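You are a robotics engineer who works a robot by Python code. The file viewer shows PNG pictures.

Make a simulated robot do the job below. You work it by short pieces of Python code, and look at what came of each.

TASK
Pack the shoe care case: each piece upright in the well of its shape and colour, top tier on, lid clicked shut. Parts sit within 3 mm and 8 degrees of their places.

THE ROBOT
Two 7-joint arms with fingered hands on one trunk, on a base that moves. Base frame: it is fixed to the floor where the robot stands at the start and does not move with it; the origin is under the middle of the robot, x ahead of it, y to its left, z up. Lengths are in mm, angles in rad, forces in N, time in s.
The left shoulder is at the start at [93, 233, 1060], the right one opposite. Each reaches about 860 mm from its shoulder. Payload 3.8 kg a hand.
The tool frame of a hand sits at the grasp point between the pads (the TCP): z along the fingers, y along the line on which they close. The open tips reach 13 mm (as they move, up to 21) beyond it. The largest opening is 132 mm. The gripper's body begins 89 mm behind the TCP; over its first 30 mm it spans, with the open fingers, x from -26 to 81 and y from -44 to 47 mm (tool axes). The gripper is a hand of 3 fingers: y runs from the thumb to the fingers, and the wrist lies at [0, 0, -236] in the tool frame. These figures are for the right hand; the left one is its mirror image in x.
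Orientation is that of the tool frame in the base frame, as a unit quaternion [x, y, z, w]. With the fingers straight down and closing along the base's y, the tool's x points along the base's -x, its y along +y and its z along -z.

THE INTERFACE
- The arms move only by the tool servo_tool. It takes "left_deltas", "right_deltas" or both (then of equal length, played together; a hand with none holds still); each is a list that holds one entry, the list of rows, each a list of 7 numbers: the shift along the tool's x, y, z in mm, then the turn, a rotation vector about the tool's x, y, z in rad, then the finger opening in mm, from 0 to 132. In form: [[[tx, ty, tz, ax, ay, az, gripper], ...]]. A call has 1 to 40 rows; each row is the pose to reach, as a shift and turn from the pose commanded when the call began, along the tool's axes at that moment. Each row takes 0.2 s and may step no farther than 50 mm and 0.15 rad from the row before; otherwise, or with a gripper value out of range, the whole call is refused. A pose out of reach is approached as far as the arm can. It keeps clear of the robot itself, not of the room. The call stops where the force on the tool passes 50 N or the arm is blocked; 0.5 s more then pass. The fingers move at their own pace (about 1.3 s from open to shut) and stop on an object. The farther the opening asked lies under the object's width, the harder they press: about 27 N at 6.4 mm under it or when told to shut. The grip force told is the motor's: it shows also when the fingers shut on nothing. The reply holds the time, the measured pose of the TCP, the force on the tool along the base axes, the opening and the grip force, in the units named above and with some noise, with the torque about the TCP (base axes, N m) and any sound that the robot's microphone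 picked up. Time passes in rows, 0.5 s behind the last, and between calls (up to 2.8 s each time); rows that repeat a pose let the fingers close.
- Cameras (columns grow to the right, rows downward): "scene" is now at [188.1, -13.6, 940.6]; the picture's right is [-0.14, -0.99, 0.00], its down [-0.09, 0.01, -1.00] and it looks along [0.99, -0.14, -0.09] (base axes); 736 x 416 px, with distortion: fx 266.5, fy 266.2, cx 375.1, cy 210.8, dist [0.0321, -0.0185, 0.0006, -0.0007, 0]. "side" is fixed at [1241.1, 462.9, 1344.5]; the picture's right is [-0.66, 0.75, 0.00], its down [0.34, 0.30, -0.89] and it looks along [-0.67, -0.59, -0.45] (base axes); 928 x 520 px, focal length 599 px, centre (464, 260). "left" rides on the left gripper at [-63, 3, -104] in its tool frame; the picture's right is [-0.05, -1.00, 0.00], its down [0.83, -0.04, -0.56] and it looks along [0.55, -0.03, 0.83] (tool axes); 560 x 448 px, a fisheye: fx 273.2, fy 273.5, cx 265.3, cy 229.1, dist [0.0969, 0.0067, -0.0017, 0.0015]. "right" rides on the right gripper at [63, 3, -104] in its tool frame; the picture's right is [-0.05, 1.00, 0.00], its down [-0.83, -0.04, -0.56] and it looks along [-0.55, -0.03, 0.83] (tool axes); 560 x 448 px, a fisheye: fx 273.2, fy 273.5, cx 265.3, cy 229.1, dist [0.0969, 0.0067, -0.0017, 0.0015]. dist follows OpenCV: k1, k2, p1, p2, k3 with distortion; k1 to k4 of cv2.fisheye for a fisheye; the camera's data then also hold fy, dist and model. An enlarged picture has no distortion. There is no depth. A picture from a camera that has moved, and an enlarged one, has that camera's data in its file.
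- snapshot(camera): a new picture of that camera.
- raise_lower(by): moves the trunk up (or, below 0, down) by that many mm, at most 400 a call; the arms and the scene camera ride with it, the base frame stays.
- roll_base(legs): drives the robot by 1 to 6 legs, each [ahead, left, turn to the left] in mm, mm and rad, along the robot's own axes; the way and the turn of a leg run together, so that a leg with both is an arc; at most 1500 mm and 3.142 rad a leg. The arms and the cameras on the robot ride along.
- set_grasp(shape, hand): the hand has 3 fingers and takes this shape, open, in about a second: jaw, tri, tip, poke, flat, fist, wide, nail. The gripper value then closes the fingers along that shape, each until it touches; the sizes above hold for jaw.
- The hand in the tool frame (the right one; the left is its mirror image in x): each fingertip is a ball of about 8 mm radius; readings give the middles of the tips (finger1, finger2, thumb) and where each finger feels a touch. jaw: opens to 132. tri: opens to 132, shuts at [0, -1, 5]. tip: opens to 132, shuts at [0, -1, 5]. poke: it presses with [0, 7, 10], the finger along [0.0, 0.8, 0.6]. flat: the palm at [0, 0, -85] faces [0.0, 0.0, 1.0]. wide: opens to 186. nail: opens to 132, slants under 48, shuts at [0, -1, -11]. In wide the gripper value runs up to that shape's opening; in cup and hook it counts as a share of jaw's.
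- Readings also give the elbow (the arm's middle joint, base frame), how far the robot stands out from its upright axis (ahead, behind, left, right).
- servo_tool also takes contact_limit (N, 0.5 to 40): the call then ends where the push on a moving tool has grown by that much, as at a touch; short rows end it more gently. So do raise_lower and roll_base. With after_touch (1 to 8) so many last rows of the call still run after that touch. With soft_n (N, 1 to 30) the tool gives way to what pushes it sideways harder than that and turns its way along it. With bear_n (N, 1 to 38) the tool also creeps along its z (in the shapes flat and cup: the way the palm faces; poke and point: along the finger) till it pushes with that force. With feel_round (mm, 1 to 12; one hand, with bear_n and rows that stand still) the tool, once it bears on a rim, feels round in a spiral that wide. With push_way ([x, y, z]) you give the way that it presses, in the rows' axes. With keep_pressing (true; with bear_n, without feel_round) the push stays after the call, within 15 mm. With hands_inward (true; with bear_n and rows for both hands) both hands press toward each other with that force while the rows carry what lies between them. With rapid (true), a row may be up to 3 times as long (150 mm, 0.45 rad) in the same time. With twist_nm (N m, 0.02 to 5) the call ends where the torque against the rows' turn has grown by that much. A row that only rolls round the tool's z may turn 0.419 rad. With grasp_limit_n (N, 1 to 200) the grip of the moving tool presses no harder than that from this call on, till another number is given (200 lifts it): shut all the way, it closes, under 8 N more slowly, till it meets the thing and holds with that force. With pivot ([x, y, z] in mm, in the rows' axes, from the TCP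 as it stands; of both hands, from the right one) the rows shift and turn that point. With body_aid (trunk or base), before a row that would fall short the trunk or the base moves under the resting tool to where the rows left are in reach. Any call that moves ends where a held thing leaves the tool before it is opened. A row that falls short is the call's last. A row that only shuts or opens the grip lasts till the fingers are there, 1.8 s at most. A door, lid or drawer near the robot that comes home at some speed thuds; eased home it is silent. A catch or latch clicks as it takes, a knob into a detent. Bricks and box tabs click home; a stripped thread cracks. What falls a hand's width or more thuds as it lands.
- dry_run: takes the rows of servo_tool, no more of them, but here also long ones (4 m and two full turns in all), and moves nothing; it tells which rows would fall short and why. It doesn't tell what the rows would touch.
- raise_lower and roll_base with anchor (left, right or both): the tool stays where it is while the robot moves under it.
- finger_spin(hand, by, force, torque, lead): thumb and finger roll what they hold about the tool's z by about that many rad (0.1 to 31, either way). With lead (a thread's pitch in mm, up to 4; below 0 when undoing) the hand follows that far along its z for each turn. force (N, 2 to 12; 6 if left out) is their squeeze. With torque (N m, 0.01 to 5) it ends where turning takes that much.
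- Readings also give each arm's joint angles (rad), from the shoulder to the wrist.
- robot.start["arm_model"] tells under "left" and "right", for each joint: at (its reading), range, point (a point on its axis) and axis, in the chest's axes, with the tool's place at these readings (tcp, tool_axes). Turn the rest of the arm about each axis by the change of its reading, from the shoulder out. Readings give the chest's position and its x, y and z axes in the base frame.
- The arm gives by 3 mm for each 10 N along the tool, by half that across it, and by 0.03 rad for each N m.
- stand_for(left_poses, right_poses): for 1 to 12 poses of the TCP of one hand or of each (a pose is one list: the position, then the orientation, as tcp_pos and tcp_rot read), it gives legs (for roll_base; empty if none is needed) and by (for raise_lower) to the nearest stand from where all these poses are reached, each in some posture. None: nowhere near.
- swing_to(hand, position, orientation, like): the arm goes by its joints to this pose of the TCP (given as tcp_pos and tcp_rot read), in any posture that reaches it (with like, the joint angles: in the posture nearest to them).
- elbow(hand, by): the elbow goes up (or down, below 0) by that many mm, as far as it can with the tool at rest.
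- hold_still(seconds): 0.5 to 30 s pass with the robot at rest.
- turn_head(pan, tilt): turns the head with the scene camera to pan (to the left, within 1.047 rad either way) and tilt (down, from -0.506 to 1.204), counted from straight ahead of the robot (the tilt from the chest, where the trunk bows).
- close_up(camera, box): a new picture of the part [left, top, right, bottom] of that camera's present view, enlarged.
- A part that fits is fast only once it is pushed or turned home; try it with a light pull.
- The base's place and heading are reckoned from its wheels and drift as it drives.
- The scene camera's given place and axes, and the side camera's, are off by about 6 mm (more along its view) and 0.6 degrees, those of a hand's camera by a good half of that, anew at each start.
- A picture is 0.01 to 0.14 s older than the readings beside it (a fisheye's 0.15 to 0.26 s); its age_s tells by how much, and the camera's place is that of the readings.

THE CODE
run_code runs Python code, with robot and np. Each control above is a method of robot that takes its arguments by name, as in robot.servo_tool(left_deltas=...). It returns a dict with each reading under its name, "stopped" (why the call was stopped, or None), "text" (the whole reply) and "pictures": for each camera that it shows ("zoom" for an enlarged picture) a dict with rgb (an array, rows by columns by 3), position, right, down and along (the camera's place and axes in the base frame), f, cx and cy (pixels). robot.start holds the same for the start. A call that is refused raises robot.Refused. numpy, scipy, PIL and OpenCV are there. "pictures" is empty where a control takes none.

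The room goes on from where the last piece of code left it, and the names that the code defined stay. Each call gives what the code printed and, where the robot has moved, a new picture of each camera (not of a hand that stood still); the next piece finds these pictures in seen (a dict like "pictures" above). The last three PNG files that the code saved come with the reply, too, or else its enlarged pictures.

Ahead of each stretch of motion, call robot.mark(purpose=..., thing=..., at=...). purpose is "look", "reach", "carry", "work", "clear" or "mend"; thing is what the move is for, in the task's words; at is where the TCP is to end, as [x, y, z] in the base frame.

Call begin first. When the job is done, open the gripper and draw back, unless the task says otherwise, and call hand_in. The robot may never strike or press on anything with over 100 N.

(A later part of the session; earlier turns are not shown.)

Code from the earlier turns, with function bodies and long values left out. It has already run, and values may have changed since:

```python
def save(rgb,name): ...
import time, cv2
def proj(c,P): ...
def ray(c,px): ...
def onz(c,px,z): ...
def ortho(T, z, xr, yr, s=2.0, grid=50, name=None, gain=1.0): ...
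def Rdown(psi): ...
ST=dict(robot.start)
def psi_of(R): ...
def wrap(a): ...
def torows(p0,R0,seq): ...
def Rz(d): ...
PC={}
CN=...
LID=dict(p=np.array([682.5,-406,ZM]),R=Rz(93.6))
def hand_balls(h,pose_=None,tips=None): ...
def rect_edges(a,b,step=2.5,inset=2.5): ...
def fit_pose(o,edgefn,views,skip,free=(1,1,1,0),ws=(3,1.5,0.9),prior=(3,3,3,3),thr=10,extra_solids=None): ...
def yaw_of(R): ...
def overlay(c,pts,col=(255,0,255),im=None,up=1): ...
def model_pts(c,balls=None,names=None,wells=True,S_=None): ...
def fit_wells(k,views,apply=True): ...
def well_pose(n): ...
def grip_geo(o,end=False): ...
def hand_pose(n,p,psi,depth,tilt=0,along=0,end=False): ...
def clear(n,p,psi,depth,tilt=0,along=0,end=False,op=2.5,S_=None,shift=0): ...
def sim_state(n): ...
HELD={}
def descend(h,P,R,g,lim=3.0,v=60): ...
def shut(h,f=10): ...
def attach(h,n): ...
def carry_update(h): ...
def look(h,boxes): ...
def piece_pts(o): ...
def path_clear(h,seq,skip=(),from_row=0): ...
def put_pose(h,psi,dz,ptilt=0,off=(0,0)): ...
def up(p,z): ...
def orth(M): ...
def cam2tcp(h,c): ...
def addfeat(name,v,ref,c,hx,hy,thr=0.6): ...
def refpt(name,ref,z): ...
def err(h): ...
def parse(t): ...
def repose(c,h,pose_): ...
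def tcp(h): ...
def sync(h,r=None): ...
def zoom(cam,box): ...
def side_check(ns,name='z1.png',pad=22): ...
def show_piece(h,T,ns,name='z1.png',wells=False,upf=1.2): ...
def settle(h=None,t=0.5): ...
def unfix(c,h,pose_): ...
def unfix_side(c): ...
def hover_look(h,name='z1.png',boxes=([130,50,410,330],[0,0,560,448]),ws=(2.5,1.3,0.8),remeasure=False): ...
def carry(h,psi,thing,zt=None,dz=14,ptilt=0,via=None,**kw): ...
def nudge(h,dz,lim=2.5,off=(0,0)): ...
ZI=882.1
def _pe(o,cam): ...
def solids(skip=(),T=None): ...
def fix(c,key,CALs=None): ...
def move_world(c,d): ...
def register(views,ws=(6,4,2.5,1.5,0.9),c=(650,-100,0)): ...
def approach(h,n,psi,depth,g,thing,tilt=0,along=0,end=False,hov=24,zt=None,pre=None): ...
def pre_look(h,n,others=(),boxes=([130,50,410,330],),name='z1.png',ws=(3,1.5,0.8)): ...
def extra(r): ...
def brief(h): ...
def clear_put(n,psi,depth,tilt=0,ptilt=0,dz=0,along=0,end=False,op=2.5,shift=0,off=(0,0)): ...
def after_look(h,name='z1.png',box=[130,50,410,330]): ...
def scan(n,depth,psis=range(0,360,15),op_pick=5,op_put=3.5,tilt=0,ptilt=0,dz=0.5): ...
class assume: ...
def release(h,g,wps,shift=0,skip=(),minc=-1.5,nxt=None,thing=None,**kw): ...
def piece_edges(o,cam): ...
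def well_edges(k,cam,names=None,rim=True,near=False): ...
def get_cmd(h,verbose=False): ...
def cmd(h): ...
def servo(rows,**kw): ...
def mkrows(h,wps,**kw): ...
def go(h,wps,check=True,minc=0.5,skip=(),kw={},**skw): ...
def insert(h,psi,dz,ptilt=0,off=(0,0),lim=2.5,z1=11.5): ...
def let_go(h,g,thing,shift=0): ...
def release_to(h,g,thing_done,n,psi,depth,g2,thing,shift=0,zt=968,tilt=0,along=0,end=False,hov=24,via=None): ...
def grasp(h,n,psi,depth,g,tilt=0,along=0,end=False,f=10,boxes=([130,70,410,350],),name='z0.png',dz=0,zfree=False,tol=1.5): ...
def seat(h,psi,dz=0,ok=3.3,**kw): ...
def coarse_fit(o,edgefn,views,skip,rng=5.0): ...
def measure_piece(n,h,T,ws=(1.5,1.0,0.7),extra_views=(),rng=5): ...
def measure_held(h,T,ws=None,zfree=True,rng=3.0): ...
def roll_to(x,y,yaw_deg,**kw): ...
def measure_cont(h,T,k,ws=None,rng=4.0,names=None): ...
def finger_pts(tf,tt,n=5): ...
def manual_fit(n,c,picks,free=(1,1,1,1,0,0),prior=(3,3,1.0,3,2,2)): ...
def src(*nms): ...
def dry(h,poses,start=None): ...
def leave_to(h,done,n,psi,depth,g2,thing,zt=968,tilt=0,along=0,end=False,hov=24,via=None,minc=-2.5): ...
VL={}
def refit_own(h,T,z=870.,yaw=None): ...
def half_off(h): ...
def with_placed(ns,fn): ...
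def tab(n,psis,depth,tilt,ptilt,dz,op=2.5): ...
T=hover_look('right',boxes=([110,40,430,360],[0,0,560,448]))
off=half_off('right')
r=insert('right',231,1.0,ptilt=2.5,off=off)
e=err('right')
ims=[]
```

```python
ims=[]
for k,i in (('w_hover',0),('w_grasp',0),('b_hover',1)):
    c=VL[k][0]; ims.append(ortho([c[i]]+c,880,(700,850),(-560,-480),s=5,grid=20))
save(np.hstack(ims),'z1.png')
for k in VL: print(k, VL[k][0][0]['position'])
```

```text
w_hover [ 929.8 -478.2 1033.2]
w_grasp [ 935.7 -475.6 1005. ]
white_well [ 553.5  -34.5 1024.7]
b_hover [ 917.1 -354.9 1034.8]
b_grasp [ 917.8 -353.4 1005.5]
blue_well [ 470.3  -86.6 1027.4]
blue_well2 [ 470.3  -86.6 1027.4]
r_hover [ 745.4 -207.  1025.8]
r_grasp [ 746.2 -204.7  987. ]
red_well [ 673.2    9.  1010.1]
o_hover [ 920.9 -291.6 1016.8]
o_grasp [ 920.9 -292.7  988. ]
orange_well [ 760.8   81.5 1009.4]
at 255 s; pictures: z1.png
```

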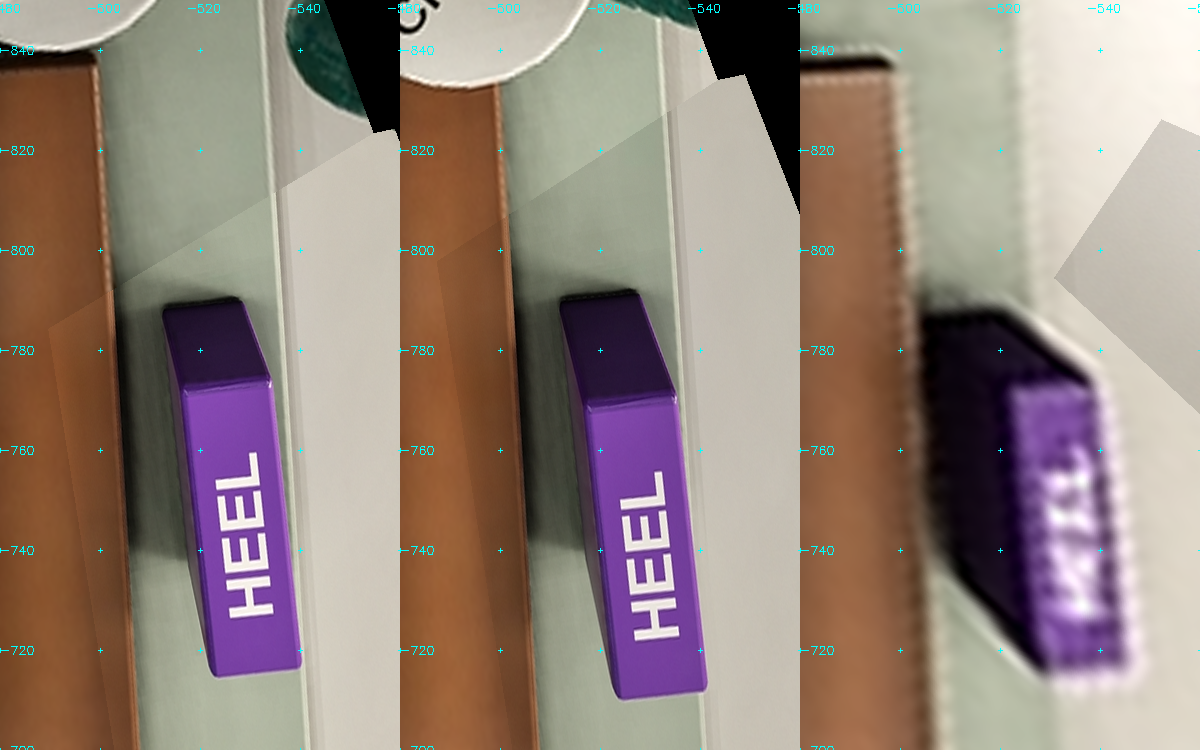

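```python
PC['heel']['p']=np.array([754.7,-525.6,870.]); PC['heel']['R']=Rz(95.8); PC['heel']['dims']=[18.0,56.0]
LID['R']=Rz(93.8); LID['p']=np.r_[np.array([837.3,-499.2])+(Rz(3.8)@[-150,100,0])[:2],870.]; print(LID['p'])
wy=yaw_of(well_pose('heel')[1]); res=[]
S0=solids(('heel',)); _solids=solids; solids=lambda skip=(),T=None:S0
try:
  for ps in (90,270):
    for al in (-15,-12,-8,0,8,12,15):
        for dep,tl in ((1.8,0),(3,0),(2.6,3),(3,-4),(3.5,-6),(4.5,0),(4.5,-5)):
            for pt in (-10,-6,-3,0,3):
                for dz in (2,3.5):
                    best=None
                    for sh in (-1,0,1):
                        c=clear_put('heel',ps+wy,dep,tl,pt,dz,al,False,op=2.5,shift=sh); v=min(c['f'][0],c['t'][0],c['fZ'][0]+1,c['tZ'][0]+1)
                        if best is None or v>best[0]: best=(v,ps,al,dep,tl,pt,dz,sh,c)
                    res.append(best)
finally: solids=_solids
for key in ((1.8,0),(3,0),(2.6,3),(3,-4),(3.5,-6),(4.5,0),(4.5,-5)):
    for ps in (90,270):
        for amax in (8,15):
            rr=sorted([r_ for r_ in res if (r_[3],r_[4])==key and r_[1]==ps and abs(r_[2])<=amax],key=lambda r_:-r_[0])[0]; print(rr[:8],[ (k,v[0],v[1][:5]) for k,v in rr[8].items()])
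save(np.zeros((8,8,3),np.uint8),'a.png')
```

```text
[ 681.  -409.4  870. ]
(3.6, 90, 8, 1.8, 0, -6, 3.5, 1) [('f', 4.0, 'blpol'), ('t', 3.6, 'suede'), ('fZ', 7.6, 'tieri'), ('tZ', 3.8, 'tieri')]
(3.6, 90, -15, 1.8, 0, -6, 3.5, 1) [('f', 4.6, 'blpol'), ('t', 3.6, 'suede'), ('fZ', 7.6, 'tieri'), ('tZ', 3.8, 'tieri')]
(4.3, 270, 8, 1.8, 0, -3, 3.5, 0) [('f', 4.3, 'suede'), ('t', 5.0, 'blpol'), ('fZ', 6.6, 'tieri'), ('tZ', 4.7, 'tieri')]
(5.1, 270, 12, 1.8, 0, -3, 3.5, -1) [('f', 5.1, 'suede'), ('t', 5.9, 'blpol'), ('fZ', 6.6, 'tieri'), ('tZ', 4.7, 'tieri')]
(3.1, 90, 8, 3, 0, -6, 3.5, 1) [('f', 3.1, 'blpol'), ('t', 3.1, 'suede'), ('fZ', 6.5, 'tieri'), ('tZ', 2.6, 'tieri')]
(3.1, 90, -15, 3, 0, -6, 3.5, 1) [('f', 3.7, 'blpol'), ('t', 3.1, 'suede'), ('fZ', 6.5, 'tieri'), ('tZ', 2.6, 'tieri')]
(3.7, 270, 8, 3, 0, -3, 3.5, -1) [('f', 4.2, 'suede'), ('t', 3.7, 'blpol'), ('fZ', 5.4, 'tieri'), ('tZ', 3.5, 'tieri')]
(4.2, 270, 12, 3, 0, -3, 3.5, -1) [('f', 4.2, 'suede'), ('t', 5.5, 'blpol'), ('fZ', 5.4, 'tieri'), ('tZ', 3.5, 'tieri')]
(2.8, 90, 8, 2.6, 3, -6, 3.5, 0) [('f', 2.8, 'blpol'), ('t', 3.3, 'suede'), ('fZ', 5.8, 'tieri'), ('tZ', 3.8, 'tieri')]
(3.3, 90, -15, 2.6, 3, -6, 3.5, 0) [('f', 3.5, 'blpol'), ('t', 3.3, 'suede'), ('fZ', 5.8, 'tieri'), ('tZ', 3.8, 'tieri')]
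(3.9, 270, 8, 2.6, 3, -6, 3.5, 0) [('f', 4.4, 'suede'), ('t', 3.9, 'blpol'), ('fZ', 5.8, 'tieri'), ('tZ', 3.8, 'tieri')]
(4.8, 270, 12, 2.6, 3, -6, 3.5, -1) [('f', 5.0, 'suede'), ('t', 4.9, 'blpol'), ('fZ', 5.7, 'tieri'), ('tZ', 3.8, 'tieri')]
(3.0, 90, 8, 3, -4, -3, 3.5, 1) [('f', 3.0, 'blpol'), ('t', 3.2, 'suede'), ('fZ', 6.9, 'tieri'), ('tZ', 2.3, 'tieri')]
(3.2, 90, -15, 3, -4, -3, 3.5, 1) [('f', 3.6, 'blpol'), ('t', 3.2, 'suede'), ('fZ', 6.9, 'tieri'), ('tZ', 2.3, 'tieri')]
(4.0, 270, 8, 3, -4, 0, 3.5, -1) [('f', 4.1, 'suede'), ('t', 4.0, 'blpol'), ('fZ', 5.7, 'tieri'), ('tZ', 3.1, 'tieri')]
(4.1, 270, 12, 3, -4, 0, 3.5, -1) [('f', 4.1, 'suede'), ('t', 5.8, 'blpol'), ('fZ', 5.7, 'tieri'), ('tZ', 3.1, 'tieri')]
(2.3, 90, 8, 3.5, -6, 0, 3.5, -1) [('f', 2.9, 'blpol'), ('t', 2.3, 'suede'), ('fZ', 5.8, 'tieri'), ('tZ', 2.0, 'tieri')]
(2.9, 90, -15, 3.5, -6, 0, 3.5, 0) [('f', 2.9, 'blpol'), ('t', 3.1, 'suede'), ('fZ', 5.9, 'tieri'), ('tZ', 2.1, 'tieri')]
(3.1, 270, 8, 3.5, -6, 0, 3.5, 0) [('f', 3.8, 'suede'), ('t', 3.9, 'blpol'), ('fZ', 5.9, 'tieri'), ('tZ', 2.1, 'tieri')]
(3.1, 270, 8, 3.5, -6, 0, 3.5, 0) [('f', 3.8, 'suede'), ('t', 3.9, 'blpol'), ('fZ', 5.9, 'tieri'), ('tZ', 2.1, 'tieri')]
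(2.0, 90, 8, 4.5, 0, -6, 3.5, 1) [('f', 2.0, 'blpol'), ('t', 2.2, 'suede'), ('fZ', 5.0, 'tieri'), ('tZ', 1.1, 'tieri')]
(2.5, 90, -15, 4.5, 0, -3, 3.5, -1) [('f', 2.5, 'blpol'), ('t', 2.5, 'suede'), ('fZ', 3.9, 'tieri'), ('tZ', 2.0, 'tieri')]
(3.0, 270, 8, 4.5, 0, -3, 3.5, -1) [('f', 3.0, 'suede'), ('t', 3.2, 'blpol'), ('fZ', 3.9, 'tieri'), ('tZ', 2.0, 'tieri')]
(3.0, 270, 8, 4.5, 0, -3, 3.5, -1) [('f', 3.0, 'suede'), ('t', 3.2, 'blpol'), ('fZ', 3.9, 'tieri'), ('tZ', 2.0, 'tieri')]
(1.9, 90, 8, 4.5, -5, 0, 3.5, -1) [('f', 1.9, 'blpol'), ('t', 2.1, 'suede'), ('fZ', 4.5, 'tieri'), ('tZ', 1.3, 'tieri')]
(2.1, 90, -15, 4.5, -5, 0, 3.5, -1) [('f', 2.7, 'blpol'), ('t', 2.1, 'suede'), ('fZ', 4.5, 'tieri'), ('tZ', 1.3, 'tieri')]
(2.4, 270, 8, 4.5, -5, 0, 3.5, 0) [('f', 2.9, 'suede'), ('t', 3.7, 'blpol'), ('fZ', 4.6, 'tieri'), ('tZ', 1.4, 'tieri')]
(2.4, 270, 8, 4.5, -5, 0, 3.5, 0) [('f', 2.9, 'suede'), ('t', 3.7, 'blpol'), ('fZ', 4.6, 'tieri'), ('tZ', 1.4, 'tieri')]
at 255 s; pictures: a.png
```

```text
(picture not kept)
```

```python
ims=[]
for k in ('w_hover','b_hover','r_hover','o_hover'):
    c=VL[k][0]; c=[x for x in c if x['rgb'].shape[0]>0]
    T_=sorted(c,key=lambda x:-x['f']); ims.append(ortho(T_,880,(500,860),(-540,-280),s=1.4,grid=50))
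save(np.hstack(ims),'z1.png')
# fit lid top rectangle, per view
for k in ('w_hover','w_grasp','b_hover','b_grasp','r_hover','r_grasp','o_hover','o_grasp'):
    T_=sorted(VL[k][0],key=lambda x:-x['f']); o=dict(p=LID['p'].copy(),R=LID['R'].copy())
    def ef(cam):
        E=rect_edges(200,300,5,6); E=np.c_[E[:,0],E[:,1],np.full(len(E),10.),E[:,2],E[:,3],np.zeros(len(E))]
        N=E[:,3:]@o['R'].T; P=o['p']+E[:,:3]@o['R'].T
        return E[np.einsum('ij,ij->i',cam-P,N)<0]
    try:
        f=fit_pose(o,ef,[(T_,VL[k][1])],('lid',),free=(1,1,1,0),ws=(4,2,1)); print(k,o['p'],'%.2f'%yaw_of(o['R']),f['n'],'%.2f'%f['med'],f['sd'].round(2),T_[0]['position'])
    except Exception as e: print(k,e)
```

```text
w_hover [ 681.2 -408.2  870. ] 93.12 115 0.26 [0.3 0.1 0.1] [ 929.8 -478.2 1033.2]
w_grasp [ 680.9 -408.3  870. ] 93.10 89 0.27 [0.8 0.1 0.1] [ 935.7 -475.6 1005. ]
b_hover [ 681.9 -408.3  870. ] 93.59 113 0.13 [0.5 0.1 0.1] [ 917.1 -354.9 1034.8]
b_grasp [ 682.1 -408.8  870. ] 93.55 97 0.06 [0.5 0.1 0.1] [ 917.8 -353.4 1005.5]
r_hover [ 682.7 -409.8  870. ] 93.16 80 0.18 [0.1 0.3 0.1] [ 745.4 -207.  1025.8]
r_grasp [ 682.5 -408.8  870. ] 93.13 106 0.26 [0.1 0.4 0.1] [ 746.2 -204.7  987. ]
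o_hover [ 680.3 -410.   870. ] 93.50 94 0.20 [0.4 0.2 0.2] [ 920.9 -291.6 1016.8]
o_grasp [ 680.7 -411.4  870. ] 93.28 75 0.20 [0.6 0.3 0.2] [ 920.9 -292.7  988. ]
at 255 s; pictures: z1.png
```

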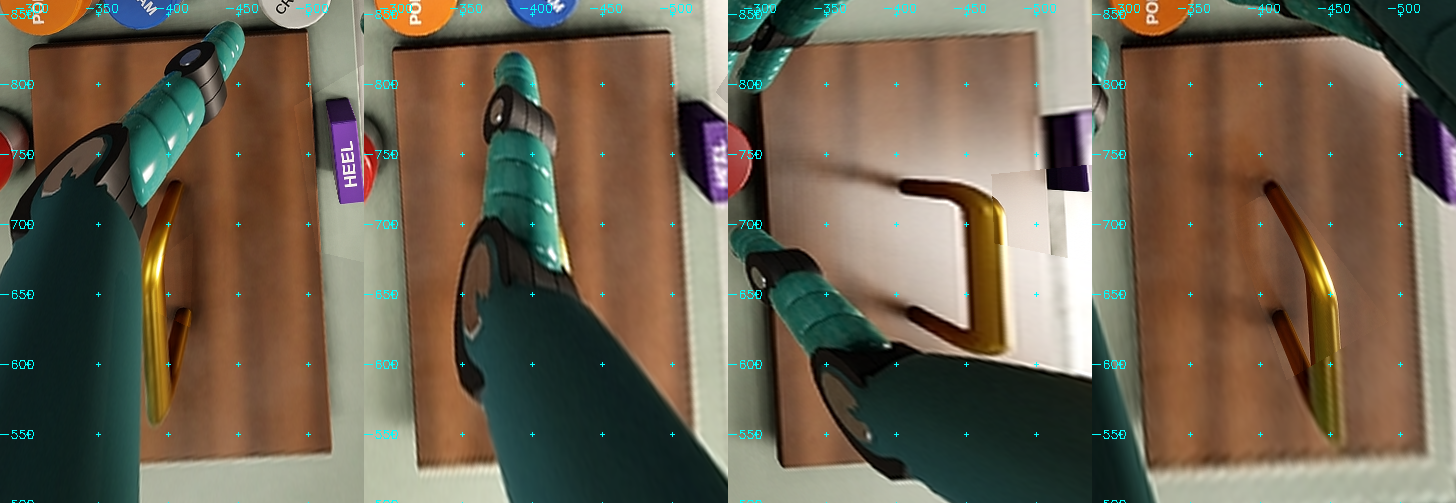

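```python
LID['p']=np.array([681.3,-408.8,870.]); LID['R']=Rz(93.4)
r=leave_to('right','orange','heel',185.8,3.5,26,'purple heel piece',zt=952,along=10,hov=18)
T=pre_look('right','heel',[],boxes=([170,90,370,290],))
VL['h_hover']=(look('right',([0,0,560,448],)),hand_balls('right'))
side_check(['orange'],'z2.png')
```

```text
rows 20 clear {'hand': (2.8, 'tierwall', 0)}
right t=259.9 [ 764.8 -524.9  905.9] psi -173.93 tilt 0.51 F [0.0, 0.4, 0.3] w 26.6 gf 0.0 q [1.6, 2.1, -1.3, 1.5, -1.2, 1.5, -1.4] 
   e [0.1, 0.1, -0.4]right t=260.4 [ 764.8 -524.9  905.9] psi -174.04 tilt 0.51 F [-1.1, 0.5, -0.2] w 26.6 gf 0.0 q [1.6, 2.1, -1.3, 1.5, -1.2, 1.5, -1.4] 
coarse [0. 0.] heel    [ 753.7 -525.2  870. ] yaw 97.86 d [0.01, -0.01, 0.18, 0.0] n 59 med 0.24 bias 0.03 sd [0.16, 0.11, 0.37]
at 260 s; pictures: scene, right, side, z1.png, z2.png
```

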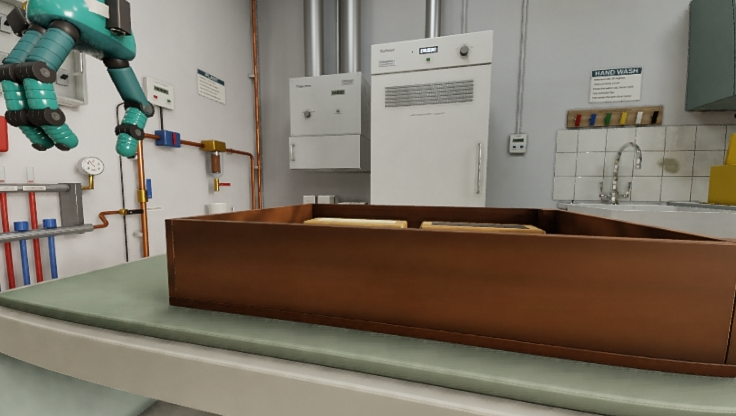

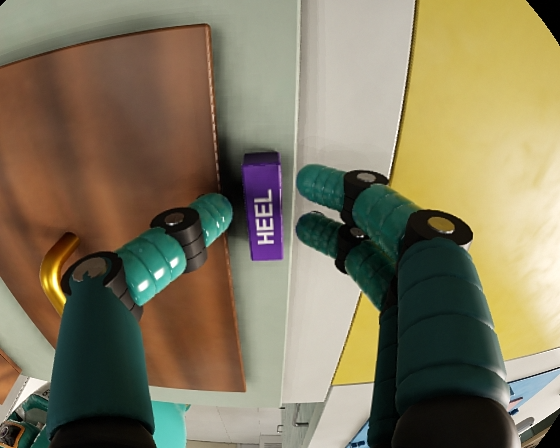

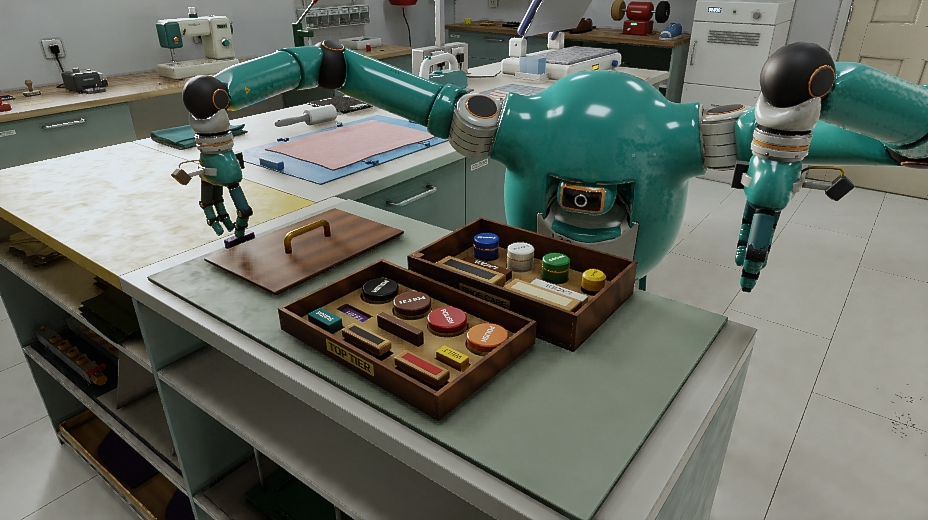

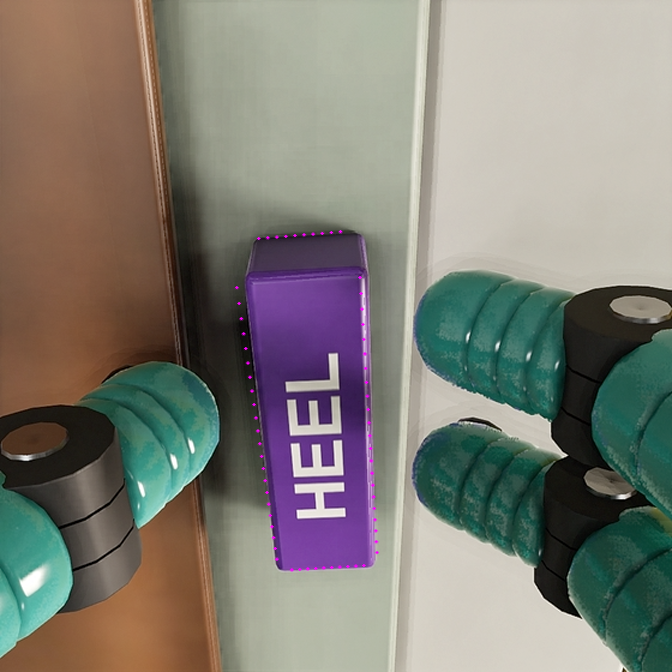

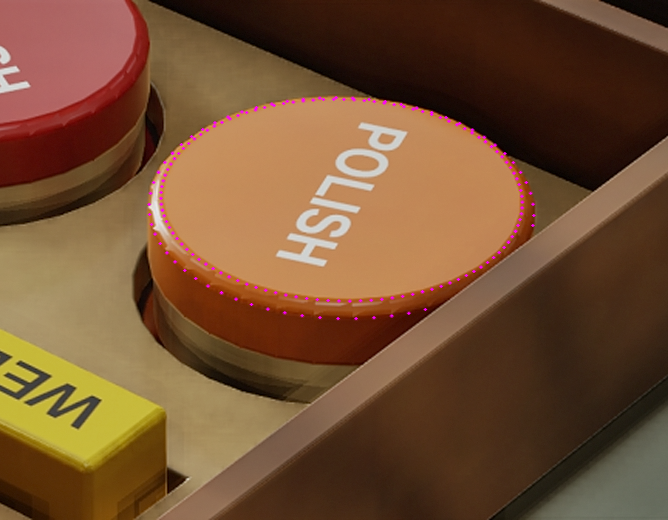

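```python
c=T[0]; k=1/1.2
L=[onz(c,np.array(p)*k,887.3) for p in ((246,282),(276,563))]; Rr=[onz(c,np.array(p)*k,887.3) for p in ((369,278),(375,562))]
E=[onz(c,np.array(p)*k,z) for p,z in (((325,570),887.8),((308,236),870.3))]; Ld=[onz(c,np.array(p)*k,879.3) for p in ((152,0),(172,240),(221,671))]
print(L,Rr,E,Ld,sep='\n')
print(ST['right_fingertips'], tcp('right')[0], cmd('right')[0])
save(ortho(T,887.5,(715,800),(-550,-495),s=8,grid=10),'z1.png')
```

```text
[array([ 778.5, -514.2,  887.3]), array([ 726. , -519.7,  887.3])]
[array([ 780.1, -532. ,  887.3]), array([ 727.3, -537.5,  887.3])]
[array([ 725.3, -528.6,  887.8]), array([ 780.4, -522.8,  870.3])]
[array([ 813.1, -501.2,  879.3]), array([ 781.5, -502.3,  879.3]), array([ 689.1, -508.4,  879.3])]
[[11.7, 21.8, 5.5], [-12.5, 20.9, 6.0], [-0.1, -22.2, 4.2]] [ 764.8 -524.9  905.9] [ 765.3 -525.4  904.7]
at 260 s; pictures: scene, side, z1.png
```

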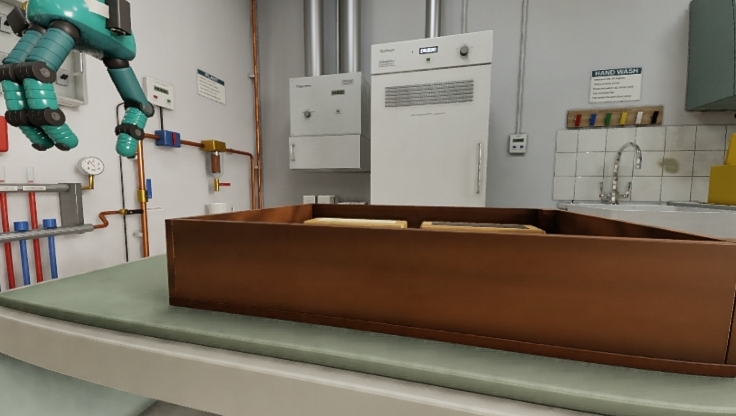

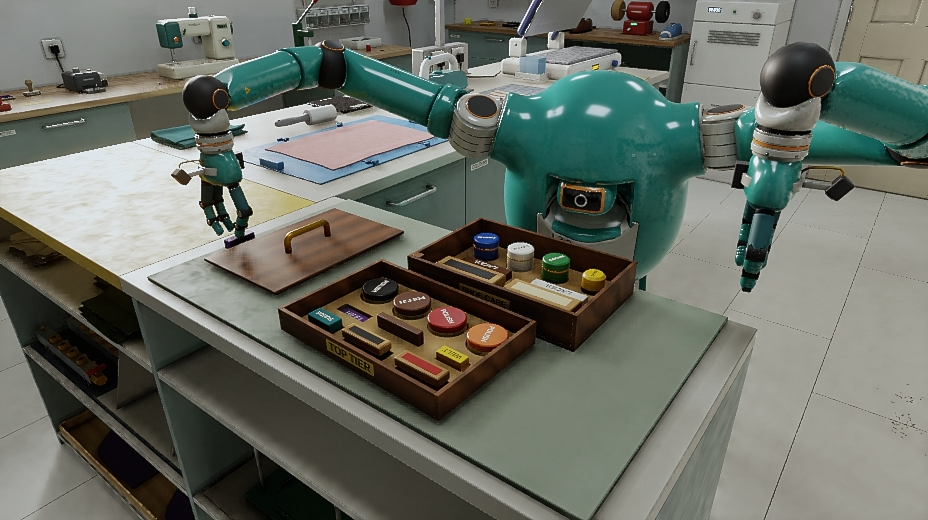

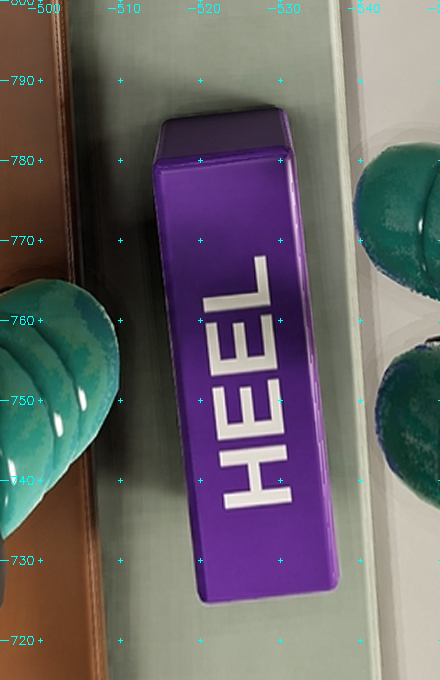

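```python
o=PC['heel']; o['p']=np.array([753.1,-525.8,870.]); o['R']=Rz(95.95); o['dims']=[17.9,56.0]
psi=185.95; R=Rdown(psi); P1=o['p']+10*R[:,0]+0.4*R[:,1]; P1[2]=893.2; ey=R[:,1]
P2=P1+3.5*ey+[0,0,-1.5]; P3=P1+5.0*ey+[0,0,-3.0]; P4=P1+5.8*ey+[0,0,-4.2]
robot.mark(purpose="reach",thing="purple heel piece",at=P4.tolist())
p0,R0=cmd('right'); seq=[(up(P1,901),R,22.5),(up(P1,897),R,22.5),(up(P1,894.5),R,22.5),(P1,R,22.5),(P2,R,22.5),(P3,R,22.5),(P4,R,22.5)]
r=servo({'right':torows(p0,R0,seq)},contact_limit=3.0); print(r['stopped'],P4,ST['right_fingertips'],ST.get('right_touch'))
T=look('right',([170,110,370,310],)); save(T[0]['rgb'],'z1.png')
```

```text
right t=262.2 [ 763.2 -530.4  889.8] psi -173.93 tilt 0.16 F [-0.5, 0.3, 0.0] w 22.2 gf 0.0 q [1.6, 2.1, -1.3, 1.5, -1.2, 1.4, -1.4] 
   e [-0.5, 0.5, 0.8]None [ 763.7 -530.9  889. ] [[12.3, 18.6, 5.1], [-12.6, 18.5, 5.0], [-0.2, -20.0, 4.2]] [[14.0, 36.5, 14.1], None, None]
at 262 s; pictures: scene, right, side, z1.png
```

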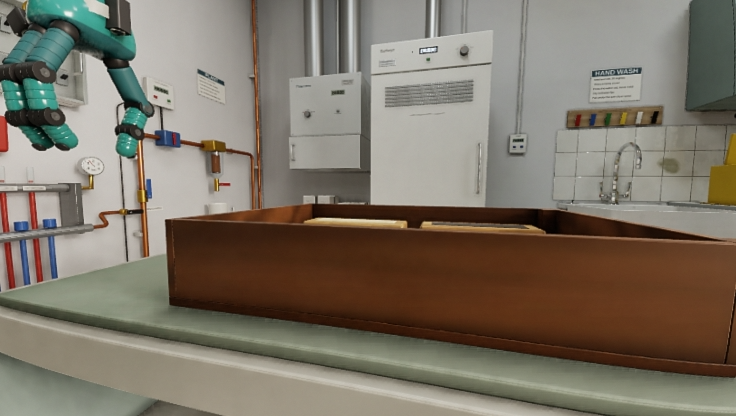

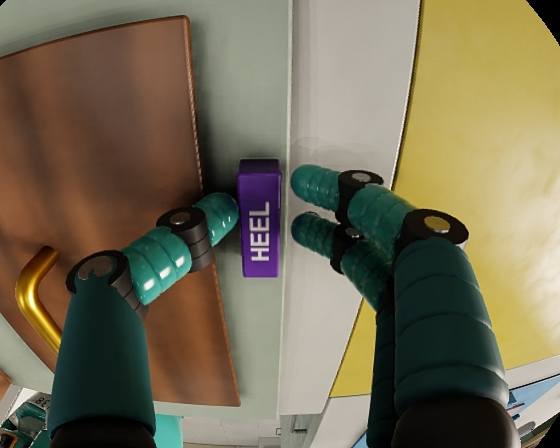

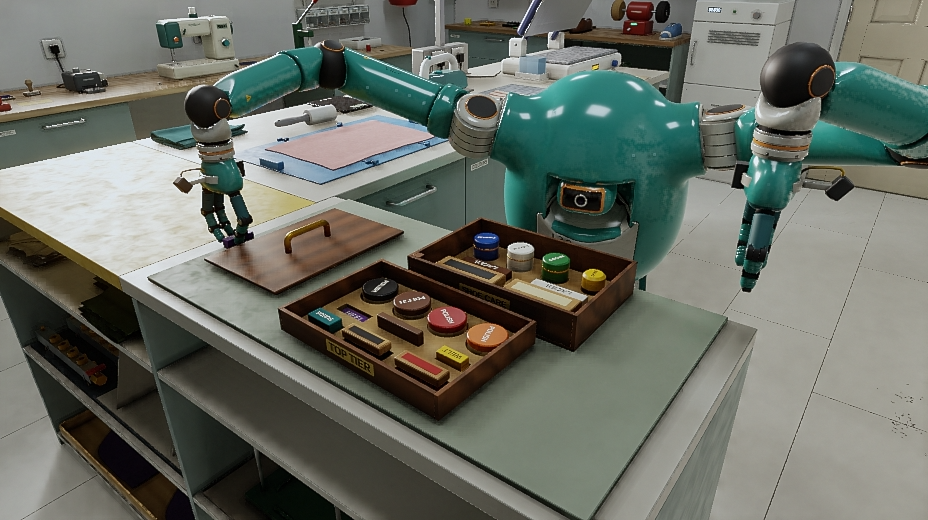

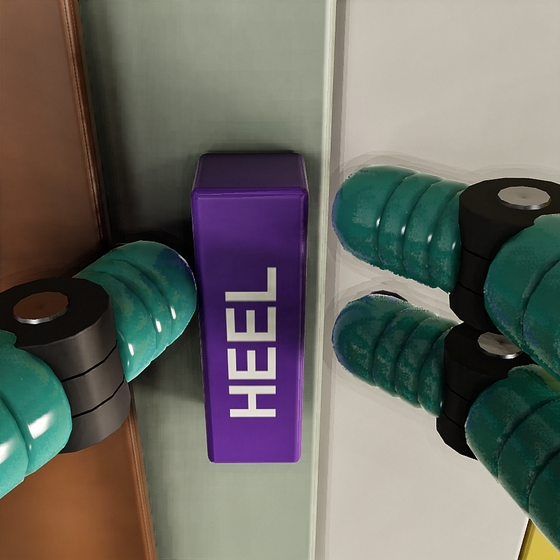

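```python
ST.pop('right_touch',None)
r=servo({'right':[[0,0.3,0.9,0,0,0,0.]]*3},grasp_limit_n=8); print(ST['right_fingertips'],ST.get('right_touch'))
p,R=tcp('right'); o['p']=p-10*R[:,0]-0.4*R[:,1]; o['p'][2]=870; o['R']=Rz(psi_of(R)-90); attach('right','heel')
T=look('right',([170,110,370,310],)); measure_held('right',T); show_piece('right',T,['heel'],'z1.png',upf=1.2)
```

```text
right t=263.1 [ 764.4 -530.9  888.3] psi -173.93 tilt 0.16 F [-0.4, 0.6, 0.5] w 14.8 gf 8.2 q [1.6, 2.1, -1.3, 1.5, -1.2, 1.4, -1.4] 
   e [0.9, 0.4, 0.1]   | right_touch: [[12.0, 9.0, 5.2], [-11.0, 8.4, 4.6], [0.6, -8.8, 4.0]]
[[12.7, 15.0, 5.0], [-11.9, 14.5, 5.0], [-0.1, -15.9, 4.1]] [[12.0, 9.0, 5.2], [-11.0, 8.4, 4.6], [0.6, -8.8, 4.0]]
heel    [ 753.8 -531.   868.9] yaw 93.41 d [0.28, 0.13, -0.11, 0.36] n 43 med 0.07 bias 0.05 sd [0.24, 0.12, 0.41, 0.35]
  score 0.88 in tool [-10.57, -1.08, 19.41] rel yaw 92.66
at 263 s; pictures: scene, right, side, z1.png
```

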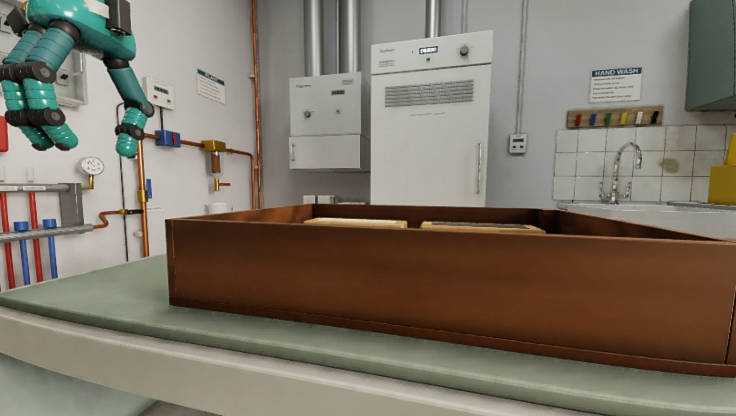

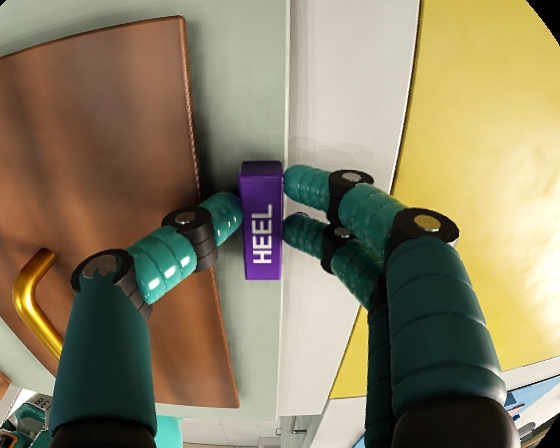

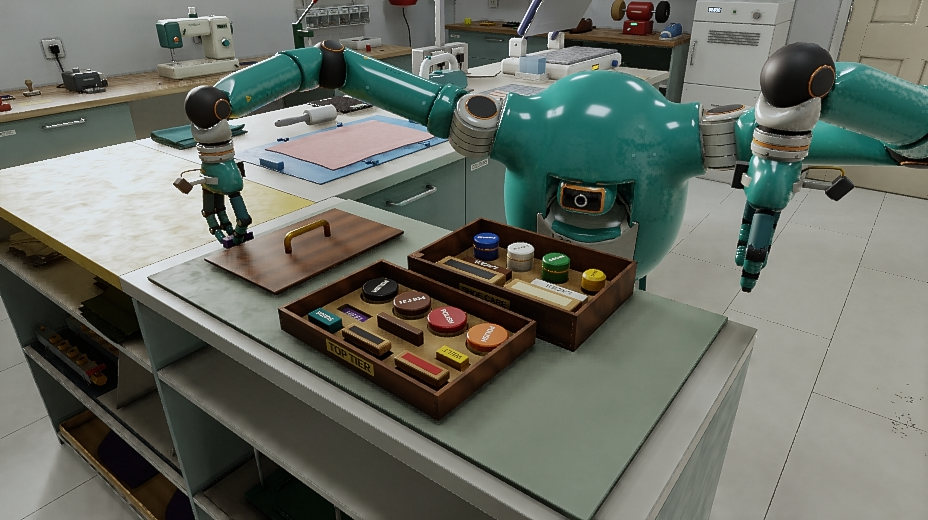

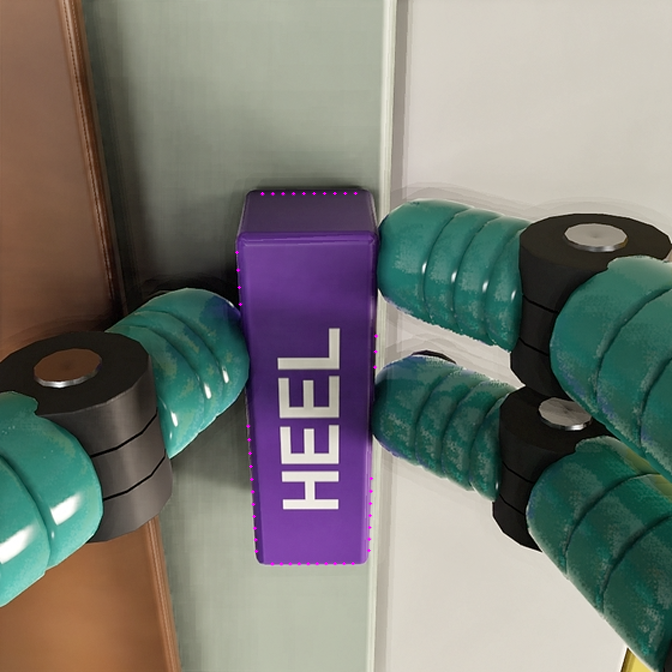

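```python
c=T[0]; k=1/1.2; o['p'][2]=869.7
picks=[(235.5*k,258*k,('x',1,'top')),(254*k,550*k,('x',1,'top')),(378*k,245*k,('x',-1,'top')),(374*k,350*k,('x',-1,'top')),(369*k,550*k,('x',-1,'top')),(312*k,565*k,('y',1,'top')),(310*k,190*k,('y',-1,'bot'))]
manual_fit('heel',c,picks,free=(1,1,1,1,0,0),prior=(3,3,0.5,3,2,2)); attach('right','heel'); print(HELD['right']['p'],wrap(psi_of(tcp('right')[1])-yaw_of(o['R'])))
show_piece('right',T,['heel'],'z0.png',upf=1.2)
wy=yaw_of(well_pose('heel')[1])
r=carry('right',270+wy+2,'purple heel piece',zt=950,dz=15,ptilt=-3)
T=hover_look('right',boxes=([150,70,390,310],[0,0,560,448]))
VL['heel_well']=(T,hand_balls('right'))
```

```text
manual [-0.11, 0.1, -0.35, 0.06] res [-0.02, 0.15, 0.02, -0.06, 0.17, -0.13, -0.1]
[-10.7  -1.2  18.9] 92.59635585574665
rows 17 clear {'hand': (3.0, 'lid', 0), 'piece': (14.8, 'tierwall', 14)}
right t=267.0 [ 783.4 -147.4  908.4] psi -86.20 tilt 3.35 F [0.3, 0.2, -0.2] w 14.5 gf 7.9 q [1.9, 1.3, -1.1, 1.6, -1.5, 1.7, -2.0] 
   e [-0.0, -0.7, -1.5]   | right_touch: [[12.3, 10.0, 5.8], [-11.0, 8.5, 5.1], [0.9, -8.9, 4.3]]
right t=267.5 [ 783.9 -147.8  908.4] psi -86.20 tilt 3.35 F [-0.2, -0.4, 0.1] w 14.5 gf 8.2 q [1.9, 1.3, -1.1, 1.6, -1.5, 1.7, -2.0] 
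score 0.87 tier    [767.6 -63.  870. ] yaw 1.36 d [-0.01, 0.22, -0.01, -0.0] n 11 med 0.04 bias 0.01 sd [3.0, 0.26, 0.25, 0.6]
   own well d [-0.0, 0.0] n 11 med 0.04
  piece - well [4.53, -0.55, 13.38] yaw -0.16
at 267 s; pictures: scene, right, side, z0.png, z1.png
```

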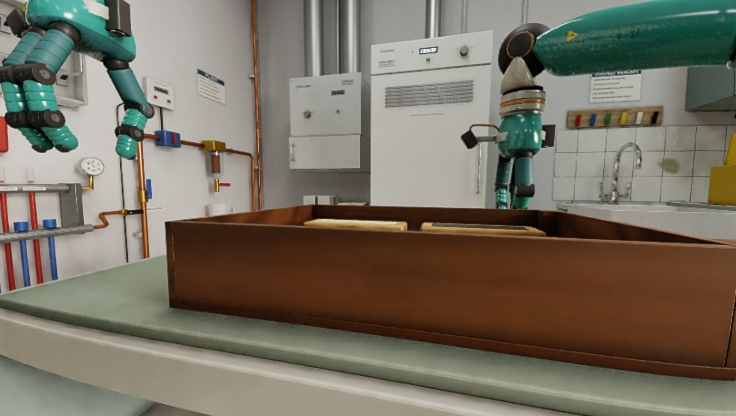

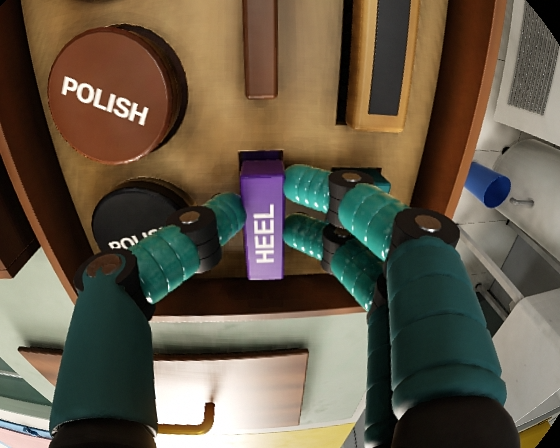

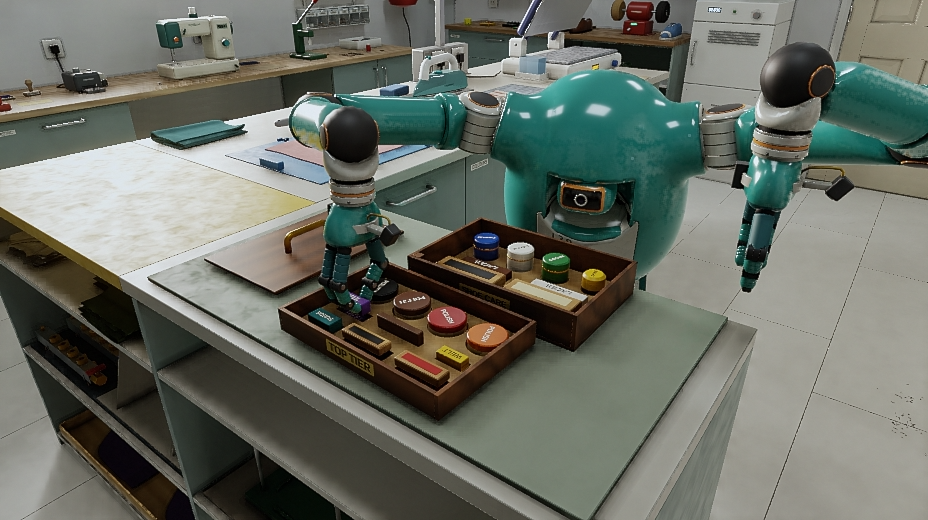

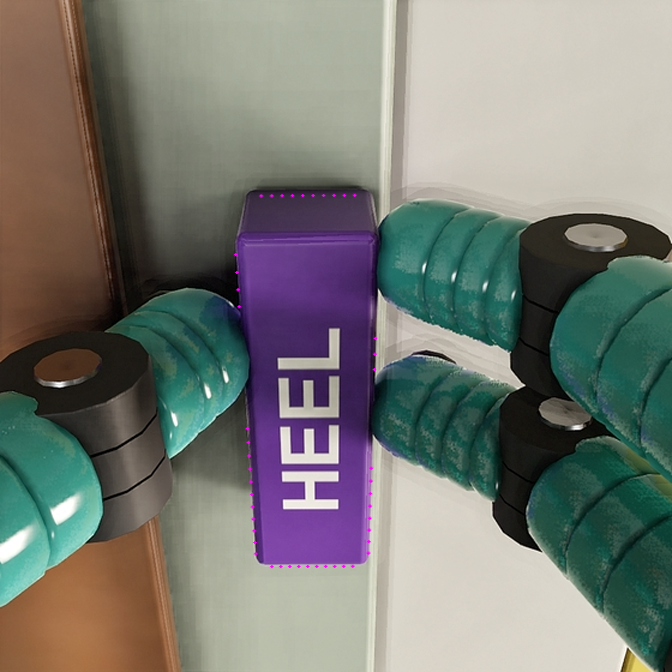

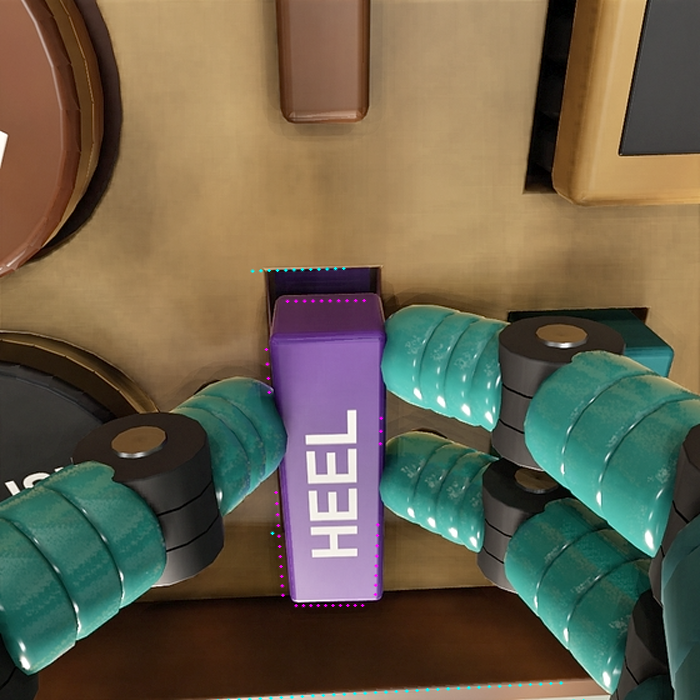

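```python
Tz=look('right',([215,135,315,235],[215,200,315,300]))
ims=[]
for c in Tz:
    im=(255*(c['rgb']/255.)**0.75).astype(np.uint8); im=np.ascontiguousarray(im)
    for t in range(0,560,50):
        cv2.line(im,(t,0),(t,6),(0,255,255),1); cv2.putText(im,str(t),(t+2,16),0,0.35,(0,255,255),1); cv2.line(im,(0,t),(6,t),(0,255,255),1); cv2.putText(im,str(t),(8,t+4),0,0.35,(0,255,255),1)
    ims.append(im)
save(np.hstack(ims),'z1.png')
```

```text
at 267 s; pictures: z1.png
```

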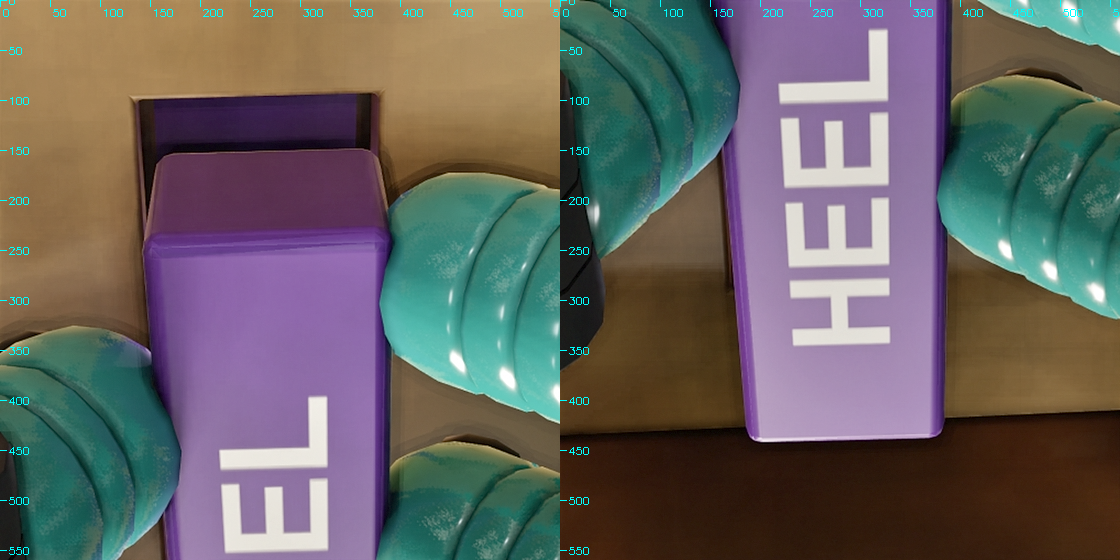

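```python
c0,c1=Tz; a=onz(c0,np.array([130,96.]),ZI); b=onz(c0,np.array([383,90.]),ZI); d_=onz(c1,np.array([167,293.]),ZI); print(a,b,d_,np.linalg.norm(a-b),np.linalg.norm(a-d_))
print('yaw',np.degrees(np.arctan2(*(b-a)[[1,0]])),np.degrees(np.arctan2(*(a-d_)[[1,0]]))-90)
t=CN['tier']; t['R']=Rz(1.35); w=t['wells']['heel']; t['p']=np.r_[((a+b)/2-t['R']@[w[0],w[1]+w[3]/2,0])[:2],870.]; print(t['p'])
for m in t['wells']:
    if PC[m].get('placed'): PC[m]['p'],PC[m]['R']=well_pose(m)
def to0(u,v): return tuple(proj(c0,c1['position']+100*ray(c1,np.array([u,v],float))))
carry_update('right')
picks=[(260,151,('y',-1,'bot')),(143.5,255,('x',1,'top')),(390,245,('x',-1,'top')),to0(186,430)+(('x',1,'top'),),to0(385,425)+(('x',-1,'top'),),to0(285,441)+(('y',1,'top'),),(157,162,('x',1,'bot')),(378,158,('x',-1,'bot'))]
manual_fit('heel',c0,picks[:6],free=(1,1,1,1,0,0),prior=(3,3,0.6,3,2,2)); attach('right','heel'); print(HELD['right']['p']); err('right')
o=PC['heel']; bc=[o['p']+o['R']@[sx*8.95,-28,0] for sx in(1,-1)]; print([proj(c0,q) for q in bc]); print(tcp('right')[0],cmd('right')[0])
save(np.hstack([overlay(c,model_pts(c,hand_balls('right'),['heel'],True),up=1.0) for c in Tz]),'z1.png')
```

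```text
[ 773.1 -128.2  882.1] [ 794.5 -127.7  882.1] [ 774.6 -187.8  882.1] 21.345424416682167 59.644641364466196
yaw 1.1552548919099792 1.4280458141461594
[772.2 -62.6 870. ]
manual [1.04, 0.13, -0.58, 1.08] res [-0.07, -0.05, -0.05, 0.09, 0.09, -0.1]
[-10.6  -0.2  19.6]
  piece - well [1.02, -0.71, 12.8] yaw 0.94
[array([157.9, 149.3]), array([378. , 143.5])]
[ 783.9 -147.8  908.4] [ 783.6 -146.8  909.7]
at 267 s; pictures: scene, side, z1.png
```

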